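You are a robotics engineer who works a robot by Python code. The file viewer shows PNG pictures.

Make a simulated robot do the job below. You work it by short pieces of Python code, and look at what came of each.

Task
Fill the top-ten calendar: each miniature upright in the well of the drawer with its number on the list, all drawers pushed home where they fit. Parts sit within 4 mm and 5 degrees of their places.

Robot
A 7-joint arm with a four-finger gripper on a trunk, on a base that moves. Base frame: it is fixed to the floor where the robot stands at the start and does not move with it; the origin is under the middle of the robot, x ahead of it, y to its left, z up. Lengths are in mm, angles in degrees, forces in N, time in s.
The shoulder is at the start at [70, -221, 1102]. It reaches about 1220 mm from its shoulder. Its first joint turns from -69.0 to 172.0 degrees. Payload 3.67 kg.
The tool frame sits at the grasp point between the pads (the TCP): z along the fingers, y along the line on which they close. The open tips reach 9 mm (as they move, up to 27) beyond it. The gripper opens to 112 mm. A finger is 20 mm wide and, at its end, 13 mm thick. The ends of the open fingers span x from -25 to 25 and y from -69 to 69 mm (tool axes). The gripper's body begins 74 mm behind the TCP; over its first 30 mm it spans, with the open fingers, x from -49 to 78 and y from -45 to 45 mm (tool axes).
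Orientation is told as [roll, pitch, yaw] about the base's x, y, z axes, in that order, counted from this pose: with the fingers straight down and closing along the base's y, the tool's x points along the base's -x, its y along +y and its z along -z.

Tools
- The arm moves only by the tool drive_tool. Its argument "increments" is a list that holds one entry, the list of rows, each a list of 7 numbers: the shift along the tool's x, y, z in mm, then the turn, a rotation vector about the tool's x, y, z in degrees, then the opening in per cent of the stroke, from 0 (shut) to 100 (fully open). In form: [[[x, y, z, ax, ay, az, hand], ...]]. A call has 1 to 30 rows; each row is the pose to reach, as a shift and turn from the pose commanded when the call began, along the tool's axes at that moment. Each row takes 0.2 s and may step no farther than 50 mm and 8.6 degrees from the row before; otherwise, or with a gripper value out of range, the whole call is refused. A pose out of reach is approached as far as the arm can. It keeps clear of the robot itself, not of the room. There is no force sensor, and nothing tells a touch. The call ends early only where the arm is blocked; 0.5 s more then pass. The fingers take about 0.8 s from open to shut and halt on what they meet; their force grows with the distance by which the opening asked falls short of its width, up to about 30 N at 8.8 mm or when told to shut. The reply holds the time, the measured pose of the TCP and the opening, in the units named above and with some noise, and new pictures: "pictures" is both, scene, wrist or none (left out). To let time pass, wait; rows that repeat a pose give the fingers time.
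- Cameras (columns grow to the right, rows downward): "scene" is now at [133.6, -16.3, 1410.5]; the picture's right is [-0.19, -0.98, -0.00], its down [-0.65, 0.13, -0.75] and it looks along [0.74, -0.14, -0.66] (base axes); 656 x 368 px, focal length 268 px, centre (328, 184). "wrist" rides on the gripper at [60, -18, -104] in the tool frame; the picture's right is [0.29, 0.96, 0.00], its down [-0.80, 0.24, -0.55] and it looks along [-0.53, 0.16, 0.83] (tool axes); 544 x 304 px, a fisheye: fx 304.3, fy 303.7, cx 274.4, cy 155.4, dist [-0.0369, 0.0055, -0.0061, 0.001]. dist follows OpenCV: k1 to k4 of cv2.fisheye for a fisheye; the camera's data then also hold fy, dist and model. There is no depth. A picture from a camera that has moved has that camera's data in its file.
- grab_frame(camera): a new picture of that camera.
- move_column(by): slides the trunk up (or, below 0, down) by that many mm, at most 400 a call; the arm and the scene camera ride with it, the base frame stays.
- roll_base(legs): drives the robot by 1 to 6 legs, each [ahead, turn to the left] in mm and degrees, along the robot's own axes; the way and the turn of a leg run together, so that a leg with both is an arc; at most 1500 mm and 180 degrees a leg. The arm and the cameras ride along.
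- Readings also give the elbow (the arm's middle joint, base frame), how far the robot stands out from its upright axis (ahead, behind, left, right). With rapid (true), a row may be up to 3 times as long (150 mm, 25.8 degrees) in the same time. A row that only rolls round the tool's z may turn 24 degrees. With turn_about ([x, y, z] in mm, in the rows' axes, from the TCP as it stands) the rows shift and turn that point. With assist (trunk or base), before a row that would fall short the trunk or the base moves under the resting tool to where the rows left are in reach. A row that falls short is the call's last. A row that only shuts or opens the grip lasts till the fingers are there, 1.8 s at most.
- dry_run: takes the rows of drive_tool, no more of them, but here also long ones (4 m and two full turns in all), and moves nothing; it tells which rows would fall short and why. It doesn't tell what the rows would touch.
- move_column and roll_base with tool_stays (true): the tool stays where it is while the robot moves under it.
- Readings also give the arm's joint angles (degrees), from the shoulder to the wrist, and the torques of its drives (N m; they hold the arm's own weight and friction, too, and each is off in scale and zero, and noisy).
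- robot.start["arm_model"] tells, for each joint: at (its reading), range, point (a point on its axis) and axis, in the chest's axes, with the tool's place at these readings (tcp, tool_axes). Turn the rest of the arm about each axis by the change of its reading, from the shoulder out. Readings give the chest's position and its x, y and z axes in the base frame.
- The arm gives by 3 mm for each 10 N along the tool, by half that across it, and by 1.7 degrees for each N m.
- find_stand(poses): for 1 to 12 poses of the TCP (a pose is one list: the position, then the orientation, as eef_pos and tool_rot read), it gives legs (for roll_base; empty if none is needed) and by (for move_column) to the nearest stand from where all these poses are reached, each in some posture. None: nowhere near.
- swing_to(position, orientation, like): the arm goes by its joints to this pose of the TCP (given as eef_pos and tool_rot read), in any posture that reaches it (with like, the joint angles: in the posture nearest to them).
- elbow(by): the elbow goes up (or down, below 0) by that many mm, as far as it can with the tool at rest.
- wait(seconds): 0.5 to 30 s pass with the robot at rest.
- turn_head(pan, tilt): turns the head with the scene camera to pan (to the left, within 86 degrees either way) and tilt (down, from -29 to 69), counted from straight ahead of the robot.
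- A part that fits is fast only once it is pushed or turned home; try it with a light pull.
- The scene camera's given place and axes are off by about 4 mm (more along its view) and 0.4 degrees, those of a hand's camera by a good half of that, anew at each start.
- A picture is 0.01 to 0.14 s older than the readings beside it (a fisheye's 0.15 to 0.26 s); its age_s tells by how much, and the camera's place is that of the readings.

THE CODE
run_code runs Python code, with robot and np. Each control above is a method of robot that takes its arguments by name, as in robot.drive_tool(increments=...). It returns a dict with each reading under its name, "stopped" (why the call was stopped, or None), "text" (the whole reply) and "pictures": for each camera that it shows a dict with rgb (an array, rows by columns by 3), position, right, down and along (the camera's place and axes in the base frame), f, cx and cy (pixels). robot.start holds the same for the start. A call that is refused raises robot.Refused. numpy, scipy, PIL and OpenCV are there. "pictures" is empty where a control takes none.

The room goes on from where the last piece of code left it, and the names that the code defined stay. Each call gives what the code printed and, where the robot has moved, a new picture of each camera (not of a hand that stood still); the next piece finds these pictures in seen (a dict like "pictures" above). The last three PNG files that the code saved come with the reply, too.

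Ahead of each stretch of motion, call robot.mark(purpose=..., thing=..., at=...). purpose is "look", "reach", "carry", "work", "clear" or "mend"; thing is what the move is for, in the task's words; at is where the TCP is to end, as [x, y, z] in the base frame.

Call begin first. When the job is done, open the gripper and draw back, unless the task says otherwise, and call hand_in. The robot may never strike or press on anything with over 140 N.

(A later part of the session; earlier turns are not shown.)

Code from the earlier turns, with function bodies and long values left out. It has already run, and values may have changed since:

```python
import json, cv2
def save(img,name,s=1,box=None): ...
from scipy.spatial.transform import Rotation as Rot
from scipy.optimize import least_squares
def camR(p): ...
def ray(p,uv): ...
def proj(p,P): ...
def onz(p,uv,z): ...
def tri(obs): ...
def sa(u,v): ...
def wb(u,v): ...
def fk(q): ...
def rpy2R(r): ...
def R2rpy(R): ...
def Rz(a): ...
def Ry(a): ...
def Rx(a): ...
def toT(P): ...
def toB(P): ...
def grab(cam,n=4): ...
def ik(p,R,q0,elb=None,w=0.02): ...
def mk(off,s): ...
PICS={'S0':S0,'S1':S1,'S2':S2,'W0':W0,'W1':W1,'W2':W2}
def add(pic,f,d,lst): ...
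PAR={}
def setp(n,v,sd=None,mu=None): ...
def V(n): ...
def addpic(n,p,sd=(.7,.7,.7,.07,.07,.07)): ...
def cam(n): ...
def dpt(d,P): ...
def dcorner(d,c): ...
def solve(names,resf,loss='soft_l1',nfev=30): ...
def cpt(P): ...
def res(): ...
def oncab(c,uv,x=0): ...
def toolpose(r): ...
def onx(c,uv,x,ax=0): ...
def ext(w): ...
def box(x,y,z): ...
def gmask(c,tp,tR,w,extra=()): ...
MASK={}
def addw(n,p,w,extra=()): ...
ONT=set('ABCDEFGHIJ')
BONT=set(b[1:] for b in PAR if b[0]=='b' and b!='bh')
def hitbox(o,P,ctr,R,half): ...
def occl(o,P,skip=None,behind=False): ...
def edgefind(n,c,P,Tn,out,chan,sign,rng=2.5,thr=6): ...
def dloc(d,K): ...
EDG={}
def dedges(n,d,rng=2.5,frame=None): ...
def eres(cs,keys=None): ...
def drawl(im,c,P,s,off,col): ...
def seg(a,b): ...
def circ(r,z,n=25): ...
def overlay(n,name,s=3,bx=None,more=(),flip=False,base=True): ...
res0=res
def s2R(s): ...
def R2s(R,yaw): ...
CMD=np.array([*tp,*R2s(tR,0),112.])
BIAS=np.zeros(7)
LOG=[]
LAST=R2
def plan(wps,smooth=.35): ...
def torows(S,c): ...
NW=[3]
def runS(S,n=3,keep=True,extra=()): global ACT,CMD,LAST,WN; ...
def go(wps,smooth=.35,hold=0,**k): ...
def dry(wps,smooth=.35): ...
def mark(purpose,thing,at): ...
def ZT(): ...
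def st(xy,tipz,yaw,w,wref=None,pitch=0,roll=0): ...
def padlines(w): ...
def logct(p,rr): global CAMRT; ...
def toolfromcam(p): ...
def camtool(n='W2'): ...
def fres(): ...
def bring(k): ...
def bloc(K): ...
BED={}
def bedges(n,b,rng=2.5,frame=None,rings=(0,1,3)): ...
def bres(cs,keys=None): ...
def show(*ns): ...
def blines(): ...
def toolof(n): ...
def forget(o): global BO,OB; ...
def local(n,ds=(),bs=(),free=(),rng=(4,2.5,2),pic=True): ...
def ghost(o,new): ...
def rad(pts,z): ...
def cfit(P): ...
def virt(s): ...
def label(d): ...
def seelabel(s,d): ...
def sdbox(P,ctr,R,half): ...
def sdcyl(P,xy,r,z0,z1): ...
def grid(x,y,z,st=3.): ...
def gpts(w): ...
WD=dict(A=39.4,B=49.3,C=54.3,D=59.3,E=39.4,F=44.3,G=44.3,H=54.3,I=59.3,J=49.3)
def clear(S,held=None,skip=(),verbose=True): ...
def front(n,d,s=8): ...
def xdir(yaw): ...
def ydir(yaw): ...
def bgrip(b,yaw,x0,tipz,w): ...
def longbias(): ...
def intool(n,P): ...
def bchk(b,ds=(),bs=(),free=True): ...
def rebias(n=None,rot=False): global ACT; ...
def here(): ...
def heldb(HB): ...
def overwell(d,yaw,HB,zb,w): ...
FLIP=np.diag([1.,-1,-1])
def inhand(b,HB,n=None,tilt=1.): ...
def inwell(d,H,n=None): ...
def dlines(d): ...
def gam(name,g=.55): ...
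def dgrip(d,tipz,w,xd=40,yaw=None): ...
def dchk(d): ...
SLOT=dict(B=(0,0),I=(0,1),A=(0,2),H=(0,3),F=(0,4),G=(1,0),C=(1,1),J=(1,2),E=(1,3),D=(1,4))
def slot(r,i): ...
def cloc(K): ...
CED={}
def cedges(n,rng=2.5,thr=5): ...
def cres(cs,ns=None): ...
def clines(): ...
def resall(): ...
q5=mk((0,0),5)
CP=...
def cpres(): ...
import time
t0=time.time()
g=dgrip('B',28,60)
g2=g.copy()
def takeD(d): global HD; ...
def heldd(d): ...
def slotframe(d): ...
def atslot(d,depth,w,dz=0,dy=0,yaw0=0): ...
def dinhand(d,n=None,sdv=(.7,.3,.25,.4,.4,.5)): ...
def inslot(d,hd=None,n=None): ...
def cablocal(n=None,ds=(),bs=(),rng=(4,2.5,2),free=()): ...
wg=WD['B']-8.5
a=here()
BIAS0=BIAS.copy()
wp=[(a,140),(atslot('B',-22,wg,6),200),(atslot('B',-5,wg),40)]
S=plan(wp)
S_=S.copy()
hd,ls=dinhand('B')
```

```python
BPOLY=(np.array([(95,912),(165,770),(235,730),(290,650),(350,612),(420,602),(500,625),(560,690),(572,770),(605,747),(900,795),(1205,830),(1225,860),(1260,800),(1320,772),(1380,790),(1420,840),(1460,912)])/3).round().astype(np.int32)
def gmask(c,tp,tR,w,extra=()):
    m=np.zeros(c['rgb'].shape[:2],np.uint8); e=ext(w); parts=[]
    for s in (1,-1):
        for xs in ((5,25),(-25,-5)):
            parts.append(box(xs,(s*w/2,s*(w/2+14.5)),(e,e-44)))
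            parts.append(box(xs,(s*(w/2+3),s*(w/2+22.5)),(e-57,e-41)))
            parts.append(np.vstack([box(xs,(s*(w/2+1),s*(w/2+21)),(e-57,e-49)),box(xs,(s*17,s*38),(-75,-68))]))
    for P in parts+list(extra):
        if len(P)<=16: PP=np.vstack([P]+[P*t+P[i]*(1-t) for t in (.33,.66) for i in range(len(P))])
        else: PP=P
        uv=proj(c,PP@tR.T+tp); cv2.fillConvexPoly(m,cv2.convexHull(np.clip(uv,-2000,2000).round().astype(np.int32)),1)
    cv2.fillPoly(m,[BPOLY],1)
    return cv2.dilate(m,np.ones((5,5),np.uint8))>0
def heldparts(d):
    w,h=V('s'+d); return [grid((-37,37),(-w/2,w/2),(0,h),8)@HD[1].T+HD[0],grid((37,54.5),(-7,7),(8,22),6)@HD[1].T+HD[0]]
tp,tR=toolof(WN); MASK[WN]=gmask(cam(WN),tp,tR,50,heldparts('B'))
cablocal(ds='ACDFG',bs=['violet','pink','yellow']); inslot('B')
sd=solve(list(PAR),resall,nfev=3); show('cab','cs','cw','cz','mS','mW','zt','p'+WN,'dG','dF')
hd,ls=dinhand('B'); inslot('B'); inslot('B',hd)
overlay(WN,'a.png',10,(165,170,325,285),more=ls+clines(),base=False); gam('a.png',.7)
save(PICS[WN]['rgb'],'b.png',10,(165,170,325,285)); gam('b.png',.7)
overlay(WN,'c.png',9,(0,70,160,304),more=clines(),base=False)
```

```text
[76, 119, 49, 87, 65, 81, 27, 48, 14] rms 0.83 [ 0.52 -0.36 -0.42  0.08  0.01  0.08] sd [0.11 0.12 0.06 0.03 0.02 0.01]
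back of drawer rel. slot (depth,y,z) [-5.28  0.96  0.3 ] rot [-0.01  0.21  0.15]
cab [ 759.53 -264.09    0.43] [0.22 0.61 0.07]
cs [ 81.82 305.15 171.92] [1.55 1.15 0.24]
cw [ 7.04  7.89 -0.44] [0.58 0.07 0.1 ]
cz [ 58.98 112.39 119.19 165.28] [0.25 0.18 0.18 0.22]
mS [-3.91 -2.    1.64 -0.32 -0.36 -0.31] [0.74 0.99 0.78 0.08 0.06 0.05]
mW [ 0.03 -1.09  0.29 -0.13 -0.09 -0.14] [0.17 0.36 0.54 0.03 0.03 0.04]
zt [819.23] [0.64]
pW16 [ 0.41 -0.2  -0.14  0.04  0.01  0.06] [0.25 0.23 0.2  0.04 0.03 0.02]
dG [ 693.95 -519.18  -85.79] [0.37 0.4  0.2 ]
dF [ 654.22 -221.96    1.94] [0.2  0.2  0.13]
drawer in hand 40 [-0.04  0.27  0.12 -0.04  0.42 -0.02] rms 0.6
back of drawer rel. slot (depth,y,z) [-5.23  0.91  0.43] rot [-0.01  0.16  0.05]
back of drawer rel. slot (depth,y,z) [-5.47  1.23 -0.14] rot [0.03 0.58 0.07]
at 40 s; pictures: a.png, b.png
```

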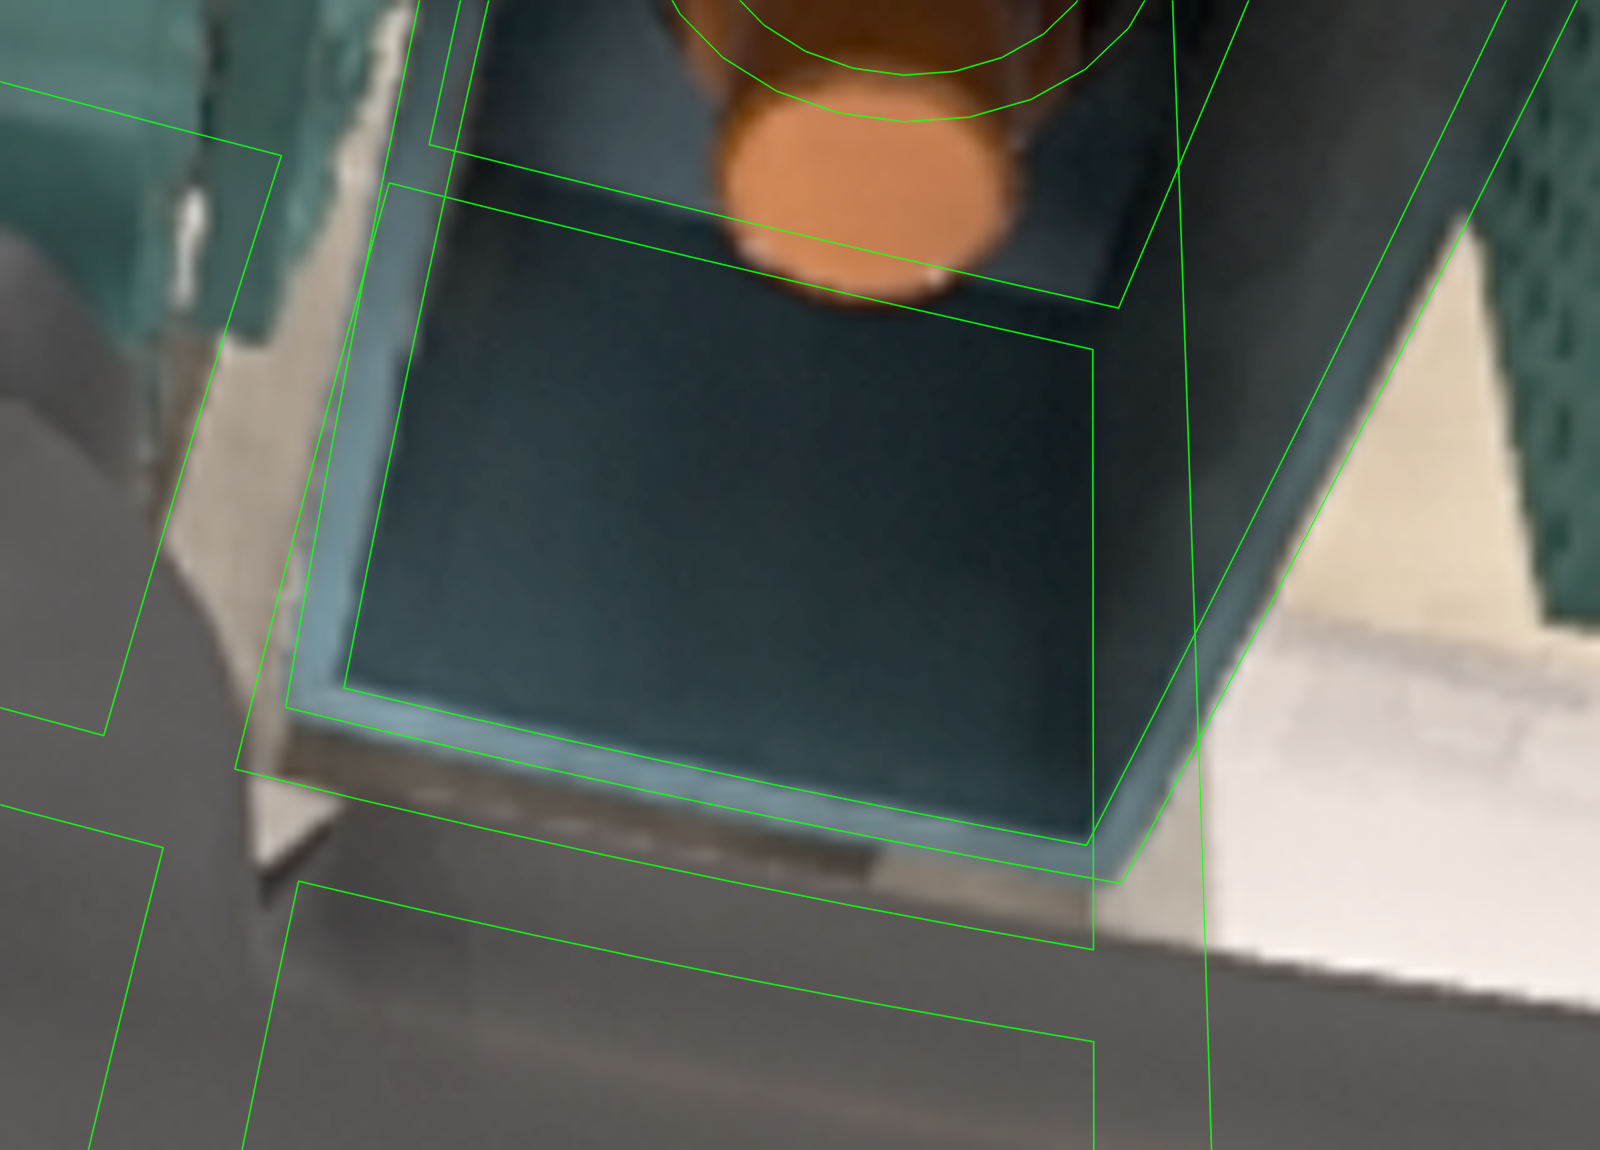

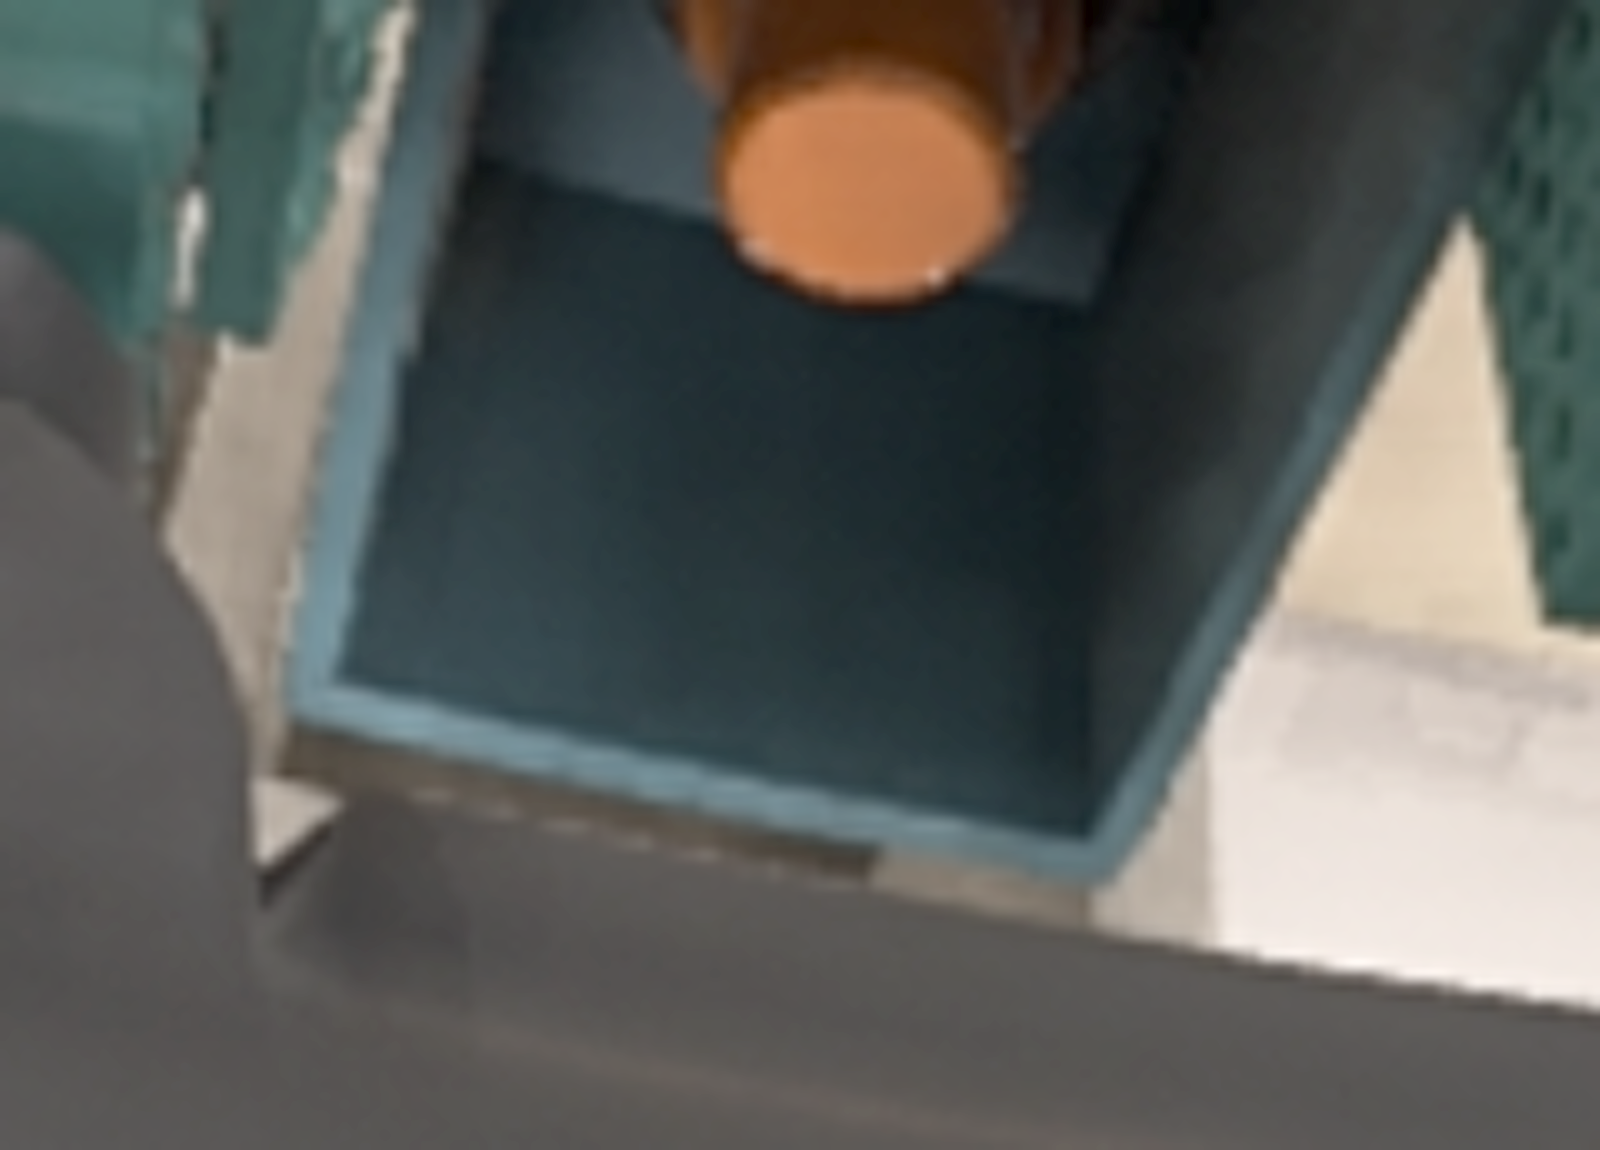

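```python
rebias(rot=True)
go([(atslot('B',-3,wg),12),(atslot('B',9,wg),18)],smooth=.2,extra=heldparts('B'))
cablocal(ds='ACDFG',bs=['violet','pink','yellow']); inslot('B'); hd,ls=dinhand('B'); print(LAST['joint torques'],LOG[-2][2]['joint torques'])
overlay(WN,'a.png',7,(120,110,350,285),more=[l@tR.T+tp for tp,tR in [toolof(WN)] for l in [k@HD[1].T+HD[0] for k in dlines('B')[:12]]]+clines(),base=False); gam('a.png',.7)
```

```text
bias [ 1.21  3.33 -0.13  0.26  0.16 -0.01]
W17 t 41.2 rows 6 act [ 691.31 -298.    935.55    0.76    0.14    0.2    50.  ] act-cmd [ 1.17  2.67 -0.23  0.34  0.13  0.02  9.2 ] 
  q [154.8, 31.6, 47.7, 122.3, -42.7, -68.9, 58.4] elbow [ 437. -678. 1304.] trunk 902.1
[85, 86, 33, 87, 89, 60, 9, 48, 35] rms 0.6 [ 0.21  1.26 -0.56 -0.1  -0.1  -0.01] sd [0.11 0.11 0.06 0.03 0.02 0.01]
back of drawer rel. slot (depth,y,z) [ 9.82 -0.39  1.15] rot [-0.03  0.01  0.03]
drawer in hand 27 [-0.15  0.18  0.05  0.1  -0.03 -0.07] rms 0.64
[32.0, -4.97, 15.91, -11.43, -0.07, 0.12, -0.13] [30.66, -4.52, 15.39, -12.26, -0.03, 0.15, 0.03]
at 41 s; pictures: scene, wrist, a.png
```

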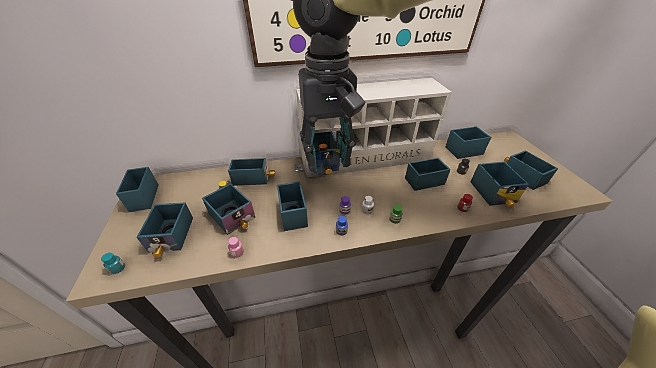

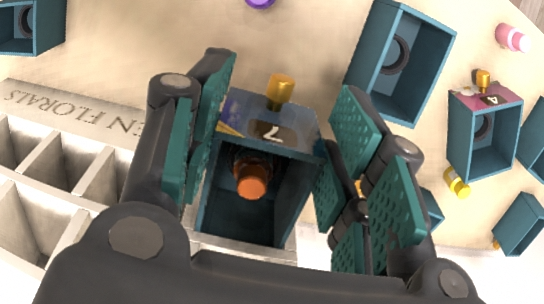

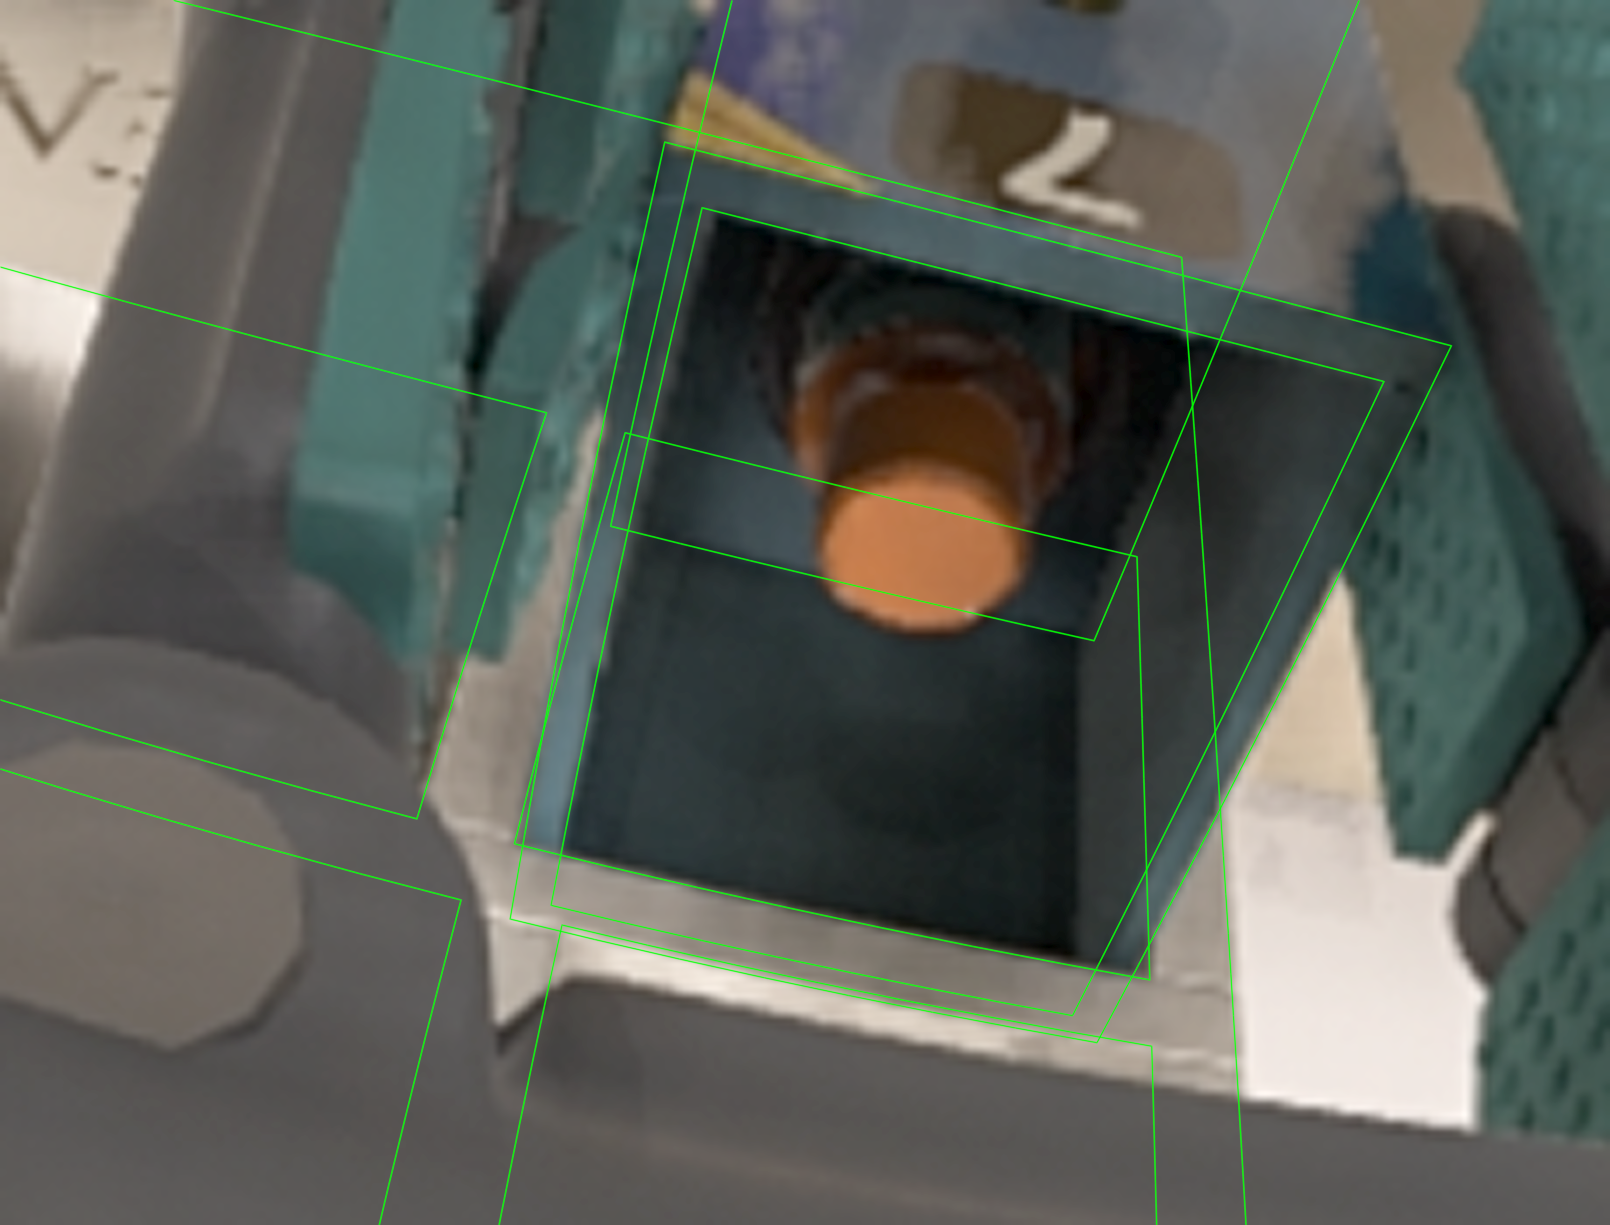

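```python
rebias(rot=True)
go([(atslot('B',48.5,wg,dz=-.6),45)],smooth=.25,extra=heldparts('B'))
cablocal(ds='ACDEFG',bs=['pink','yellow']); inslot('B'); print(LAST['joint torques'],LOG[-2][2]['joint torques'])
overlay(WN,'a.png',3,more=[l@tR.T+tp for tp,tR in [toolof(WN)] for l in [k@HD[1].T+HD[0] for k in dlines('B')[:12]]]+clines())
```

```text
bias [ 2.04  2.94  1.04  0.29  0.01 -0.03]
W18 t 42.7 rows 6 act [ 729.87 -297.23  935.33    0.66   -0.09   -0.     50.  ] act-cmd [ 1.05  2.75  1.31  0.26 -0.1  -0.19  9.2 ] 
  q [152.1, 30.3, 47.2, 117.7, -43.6, -69.5, 56.1] elbow [ 460. -667. 1302.] trunk 902.3
[97, 50, 3, 82, 37, 64, 19, 11, 37] rms 0.55 [ 0.48 -0.83 -0.37 -0.02  0.04  0.03] sd [0.11 0.1  0.07 0.03 0.02 0.01]
back of drawer rel. slot (depth,y,z) [46.62 -0.05 -0.32] rot [-0.13 -0.11 -0.03]
[32.26, -4.3, 14.59, -11.24, -0.35, 0.26, -0.16] [32.0, -4.97, 15.91, -11.43, -0.07, 0.12, -0.13]
at 43 s; pictures: scene, wrist, a.png
```

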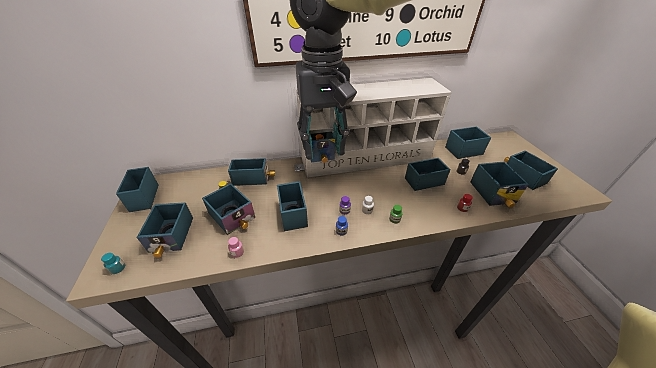

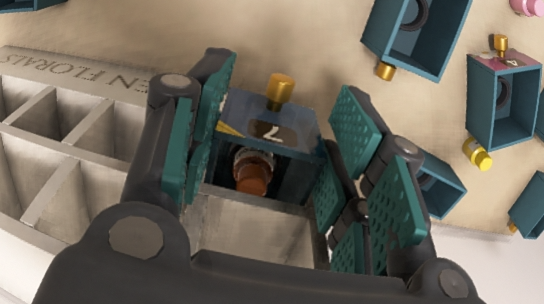

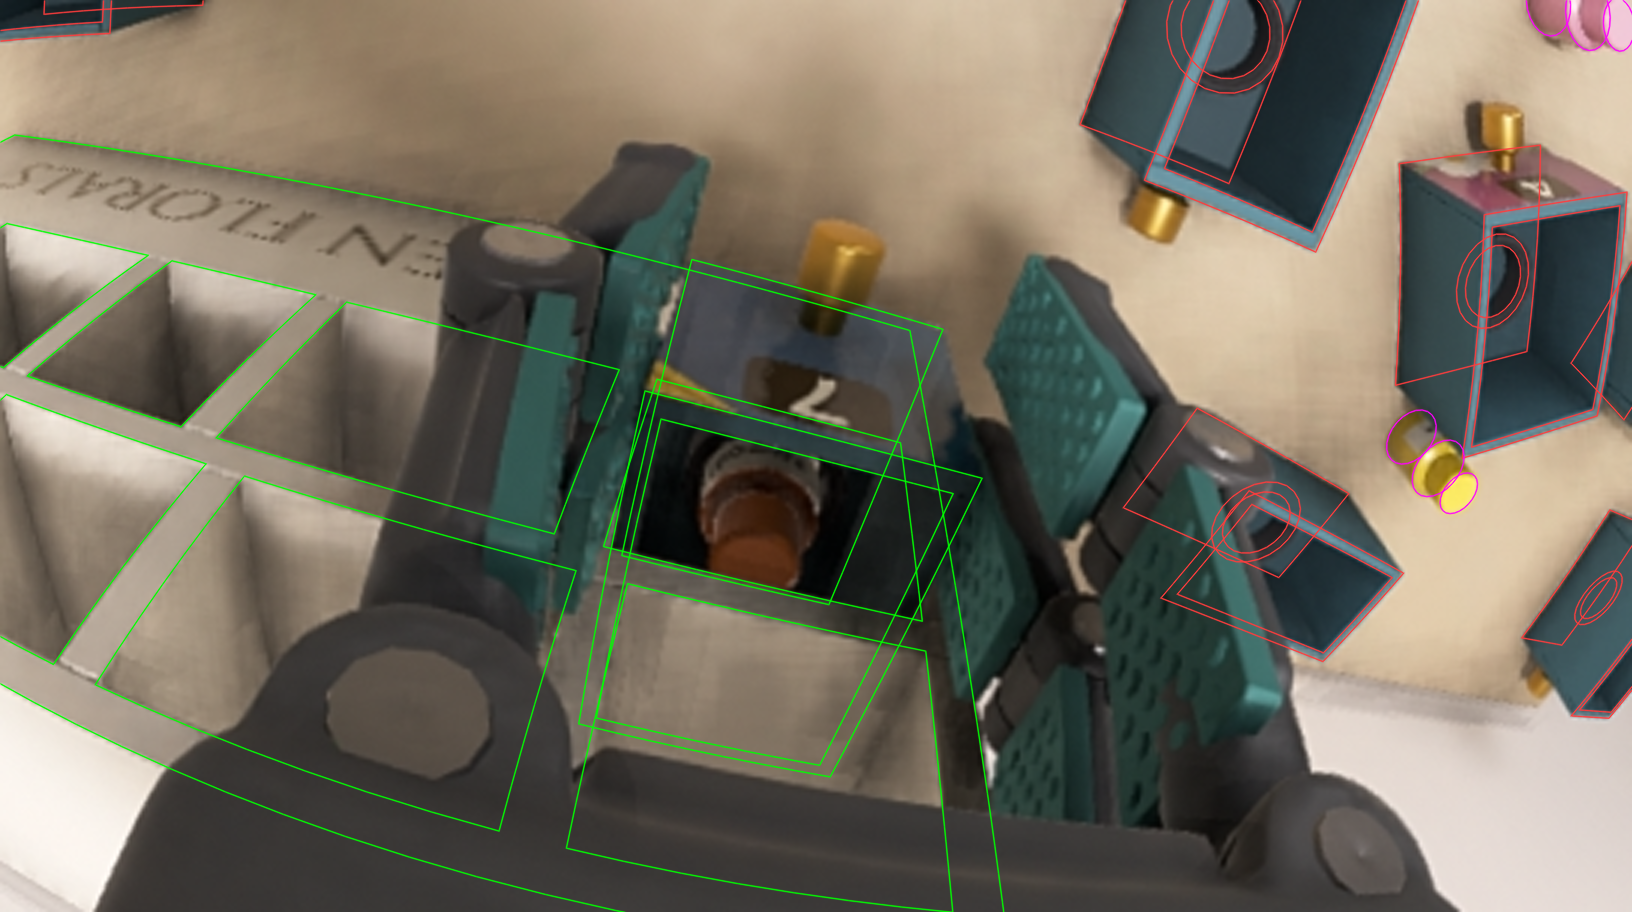

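```python
def slotpt(d,P):
    y0,y1,z0,z1=slot(*SLOT[d]); return cpt([P[0],(y0+y1)/2+P[1],z0+.6+P[2]])
def atknob(d,depth,w,pitch=-20,tp=(-18,0,20.5)):
    "knob centre at the tool point tp, the drawer's back this deep"
    s=np.array([0,0,0,V('cab')[2],pitch,0,w],float); s[:3]=slotpt(d,[depth-74-12.5,0,15])-s2R(s)@np.array(tp); return s
def dinslot(d,depth): 
    R=Rz(V('cab')[2]+180); return [l@R.T+slotpt(d,[depth-37,0,0]) for l in dlines(d)[:12]]+[np.array([[x,7*np.cos(a),15+7*np.sin(a)] for a in np.linspace(0,2*np.pi,20)])@R.T+slotpt(d,[depth-37,0,0]) for x in (44.5,54.4)]
rebias(rot=True); DEP=46.6
a=here(); a[6]=58
k0=atknob('B',DEP-2,58); k1=atknob('B',DEP,26)
wp=[(a,50),(k0,70),(k1,60)]
clear(plan(wp,.2)); clear(atknob('B',75,14)-BIAS)
mark('work','drawer 7: push home by its knob',atknob('B',75,14))
runS(np.array([a-BIAS]),n=1)
go(wp[1:],smooth=.2)
cablocal(ds='ACDEFG',bs=['pink','yellow'])
print('knob in tool',intool(WN,slotpt('B',[DEP-86.5,0,15])))
overlay(WN,'a.png',3,more=dinslot('B',DEP)+clines())
S6=grab('scene'); overlay(S6,'b.png',10,(280,90,400,200),more=dinslot('B',DEP),base=False)
```

```text
bias [ 0.06  3.04  1.18  0.26 -0.1  -0.13]
clearance {'cab': (4.7, 0), 'F': (15.1, 3)}
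clearance {'cab': (2.9, 0)}
W19 t 43.3 rows 1 act [ 731.42 -297.59  933.39    0.69   -0.12    0.1    57.9 ] act-cmd [ 2.6   2.4  -0.62  0.29 -0.13 -0.09 -0.1 ] 
  q [152.0, 30.3, 47.1, 117.9, -43.7, -69.3, 56.2] elbow [ 460. -667. 1302.] trunk 902.2
W20 t 45.2 rows 6 act [ 697.14 -296.93  905.32    0.1   -19.9     0.03   25.9 ] act-cmd [ 1.25  3.49 -0.42 -0.06  0.1   0.03 -0.1 ] 
  q [157.6, 32.5, 46.7, 132.8, -65.8, -56.1, 76.2] elbow [ 416. -684. 1311.] trunk 902.0
[92, 54, 0, 54, 49, 100, 19, 0, 30] rms 0.64 [-0.53  0.6  -0.12 -0.05  0.04 -0.1 ] sd [0.1  0.09 0.05 0.03 0.02 0.01]
knob in tool [-16.81  -0.05  19.07]
at 45 s; pictures: scene, wrist, a.png, b.png
```

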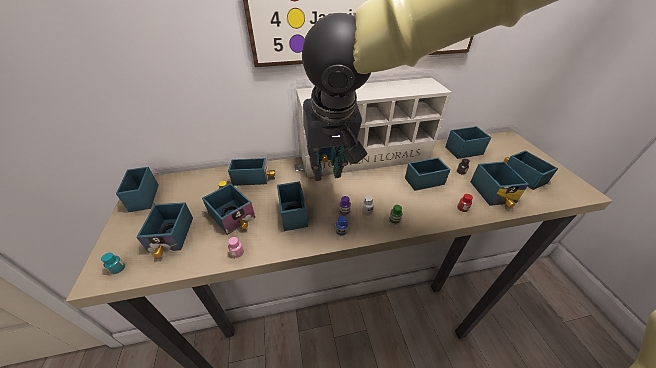

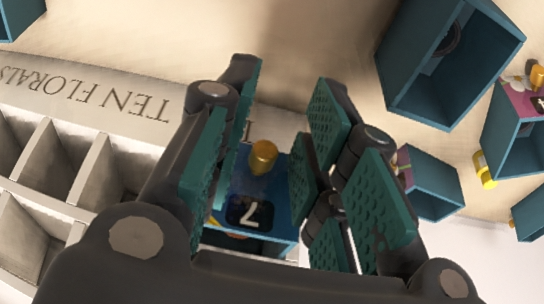

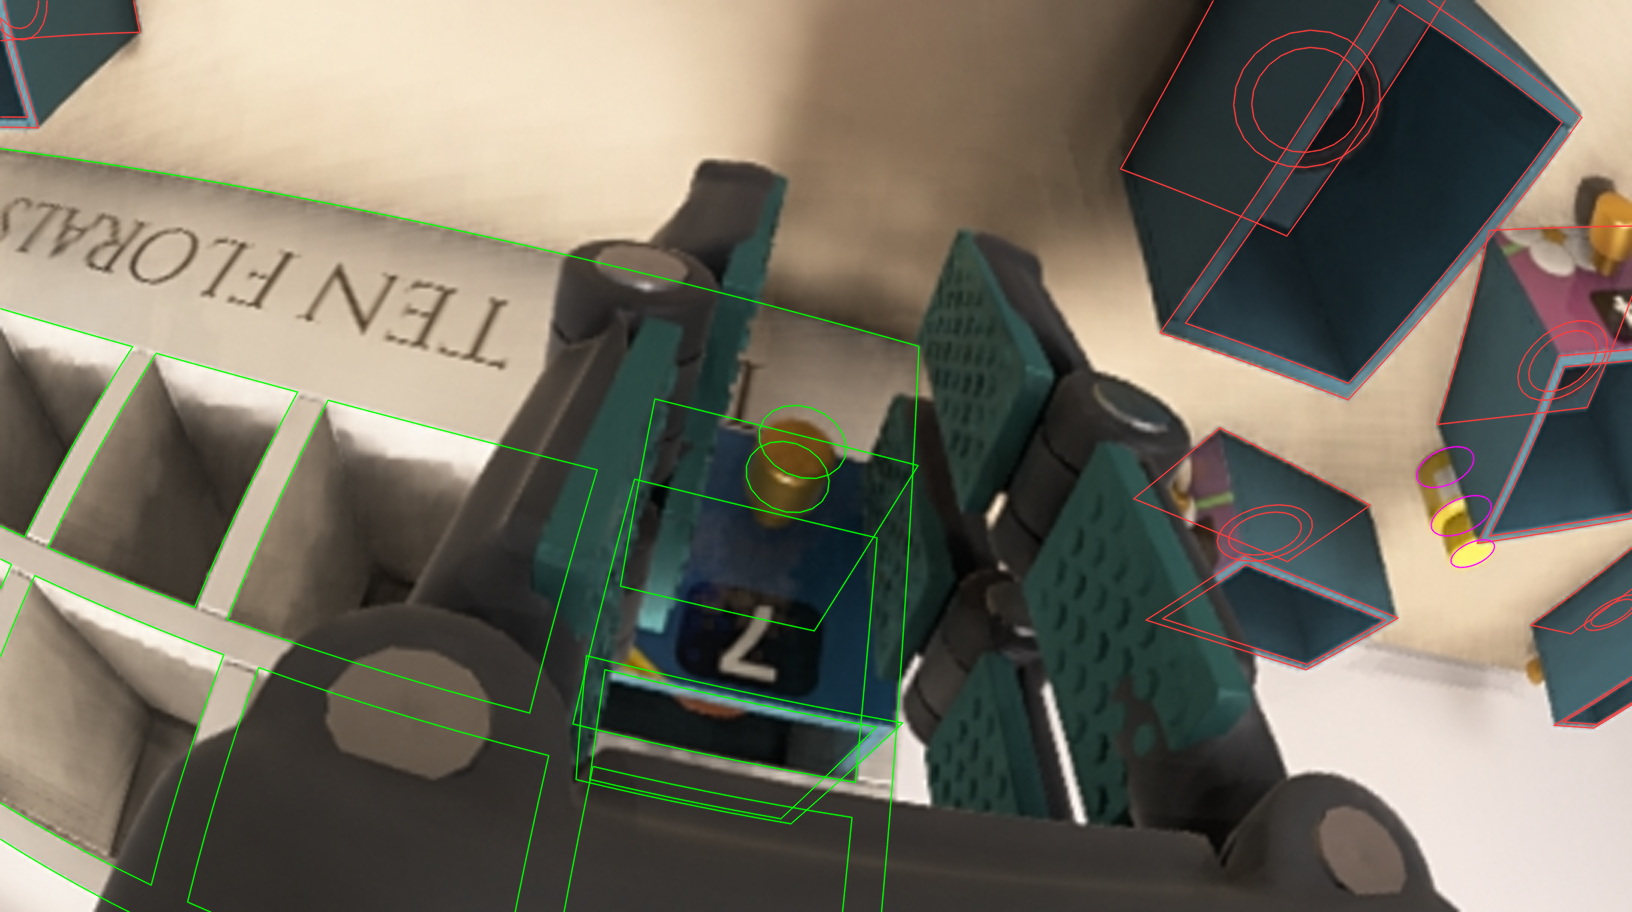

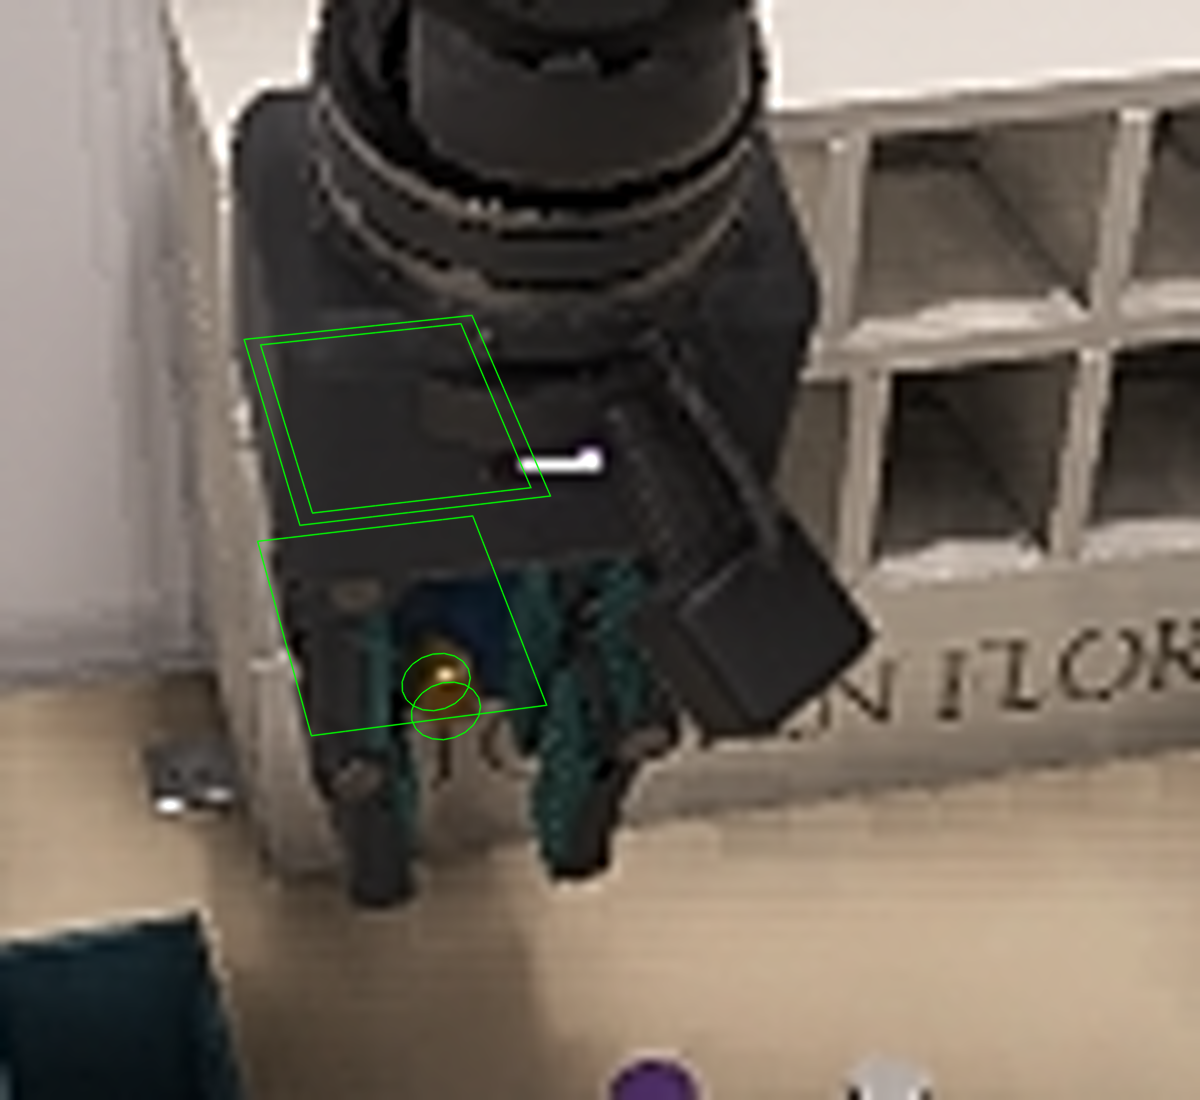

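```python
def force(r1,r0):
    "tool force on the surroundings from the change of the joint torques, table frame"
    q=np.array(r1['joint angles']); t,R,pts,axs=fk(q); p=t+R@[-15,0,20]; J=np.cross(axs,(p-pts)/1000); w=1/np.array([1.3,1.3,1.,.8,.12,.12,.15])
    dt=np.array(r1['joint torques'])-r0['joint torques']; F=np.linalg.lstsq(J*w[:,None],dt*w,rcond=None)[0]
    return toT(np.array(r1['chest axes']).T@F).round(1)
rebias(); r0=LAST
a=here(); a[6]=7
b=a.copy(); b[:3]+=Rz(V('cab')[2])@[27.6,0,0]
S=np.vstack([a-BIAS]); runS(S,n=1); r0=LAST
go([(b,35)],smooth=.2)
cablocal(ds='ADEF',bs=['yellow']); print('force',force(LAST,r0),'knob in tool if flush',intool(WN,slotpt('B',[74-86.5,0,15])))
overlay(WN,'a.png',7,(130,90,360,280),more=dinslot('B',74)+clines(),base=False); gam('a.png',.7)
```

```text
bias [ 1.68  3.19  0.26  0.05  0.05 -0.01]
W21 t 46.0 rows 1 act [ 697.31 -297.36  905.1     0.08  -19.87    0.08   12.7 ] act-cmd [ 1.42  3.07 -0.64 -0.09  0.13  0.08  5.7 ] 
  q [157.6, 32.5, 46.7, 132.9, -65.8, -56.1, 76.1] elbow [ 416. -684. 1311.] trunk 902.0
W22 t 47.2 rows 5 act [ 722.68 -297.52  905.67    0.19  -19.81   -0.01   12.7 ] act-cmd [-0.8   2.7  -0.07  0.03  0.19 -0.01  5.7 ] 
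  q [156.0, 31.5, 45.9, 129.9, -65.8, -55.7, 74.1] elbow [ 427. -679. 1308.] trunk 902.0
[98, 27, 39, 80, 66, 32] rms 0.59 [ 0.4  -0.6  -0.89 -0.08  0.07 -0.02] sd [0.11 0.09 0.06 0.03 0.02 0.01]
force [ 4.8 -1.2  1.9] knob in tool if flush [-20.07   0.12  20.01]
at 47 s; pictures: scene, wrist, a.png
```

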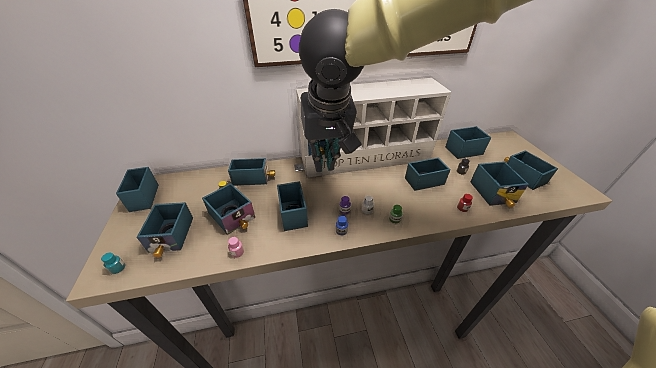

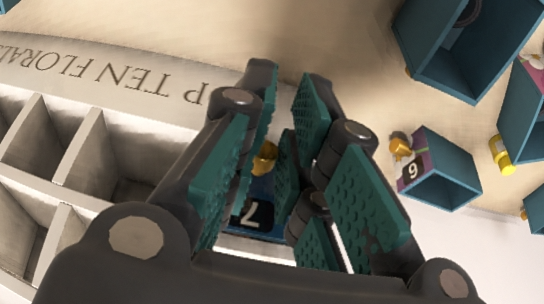

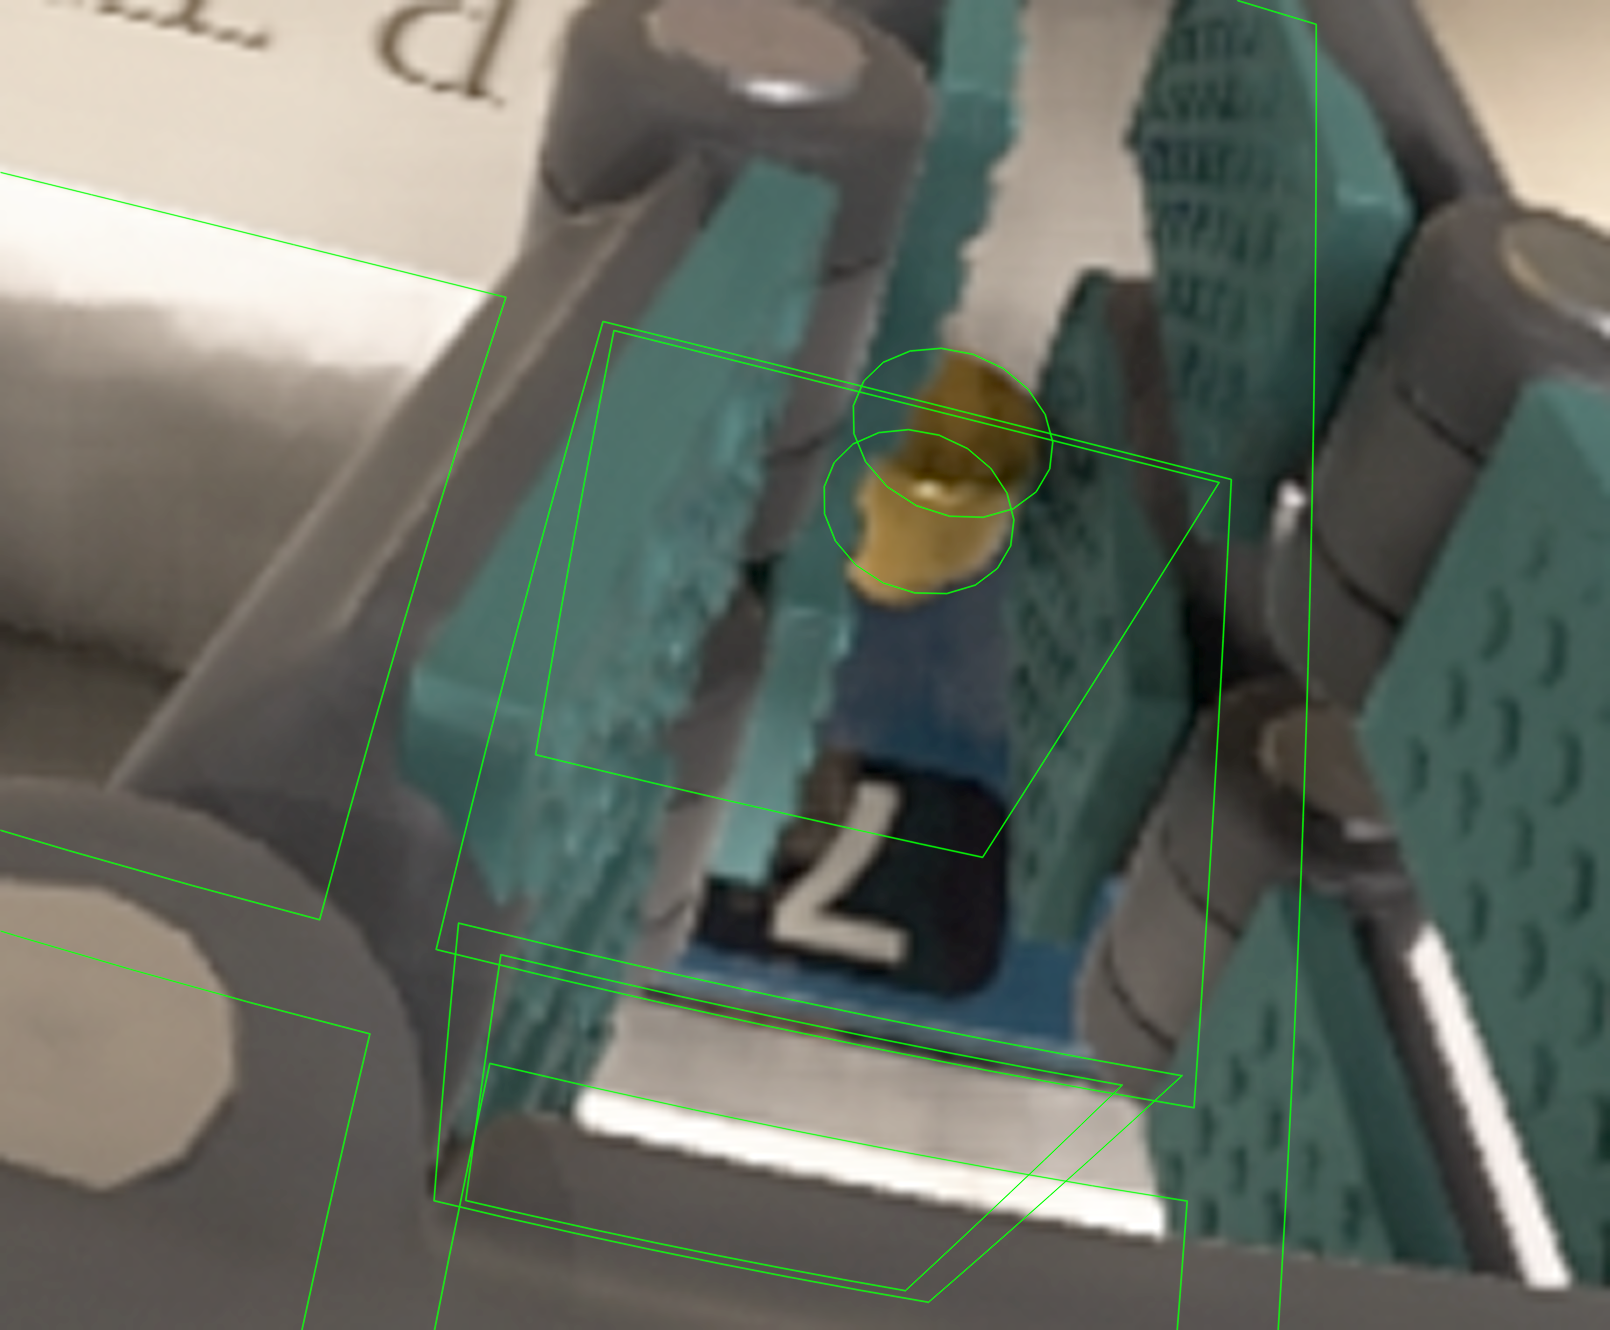

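```python
nrm=Rz(V('cab')[2])[:,0]
s=CMD.copy(); s[:3]+=2.5*nrm
runS(np.array([s,s])); cablocal(ds='ADEF',bs=['yellow']); print('force',force(LAST,r0),'knob in tool if flush',intool(WN,slotpt('B',[74-86.5,0,15])))
im1=PICS[WN]['rgb']
s=CMD.copy(); s[:3]-=8*nrm
runS(np.array([(s+CMD)/2,s,s])); cablocal(ds='ADEF',bs=['yellow']); print('force',force(LAST,r0),'knob in tool if flush',intool(WN,slotpt('B',[74-86.5,0,15])))
save(np.hstack([im1[120:270,200:320],PICS[WN]['rgb'][120:270,200:320]]),'a.png',7); gam('a.png',.7)
```

```text
W23 t 47.8 rows 2 act [ 723.86 -296.06  904.9     0.28  -19.7    -0.01   12.7 ] act-cmd [-2.12  4.14 -0.84  0.11  0.3  -0.01  5.7 ] 
  q [155.5, 31.8, 46.3, 129.7, -66.1, -56.1, 74.1] elbow [ 432. -679. 1305.] trunk 901.3
[94, 24, 38, 83, 63, 32] rms 0.56 [-0.46  0.53 -0.37 -0.02 -0.05 -0.01] sd [0.11 0.09 0.06 0.03 0.02 0.01]
force [ 5.6 -0.8  2. ] knob in tool if flush [-17.87  -0.56  18.96]
W24 t 48.6 rows 3 act [ 718.4  -298.21  905.22    0.24  -19.8    -0.1    12.7 ] act-cmd [ 0.41  2.05 -0.51  0.08  0.2  -0.1   5.7 ] 
  q [156.1, 31.9, 46.2, 130.5, -66.1, -56.0, 74.6] elbow [ 426. -682. 1309.] trunk 901.3
[95, 33, 41, 77, 68, 32] rms 0.63 [ 0.52  1.07  0.42 -0.08  0.08  0.05] sd [0.11 0.09 0.06 0.03 0.02 0.01]
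force [-1.8 -0.1  3.3] knob in tool if flush [-22.27   0.04  20.88]
at 49 s; pictures: scene, wrist, a.png
```

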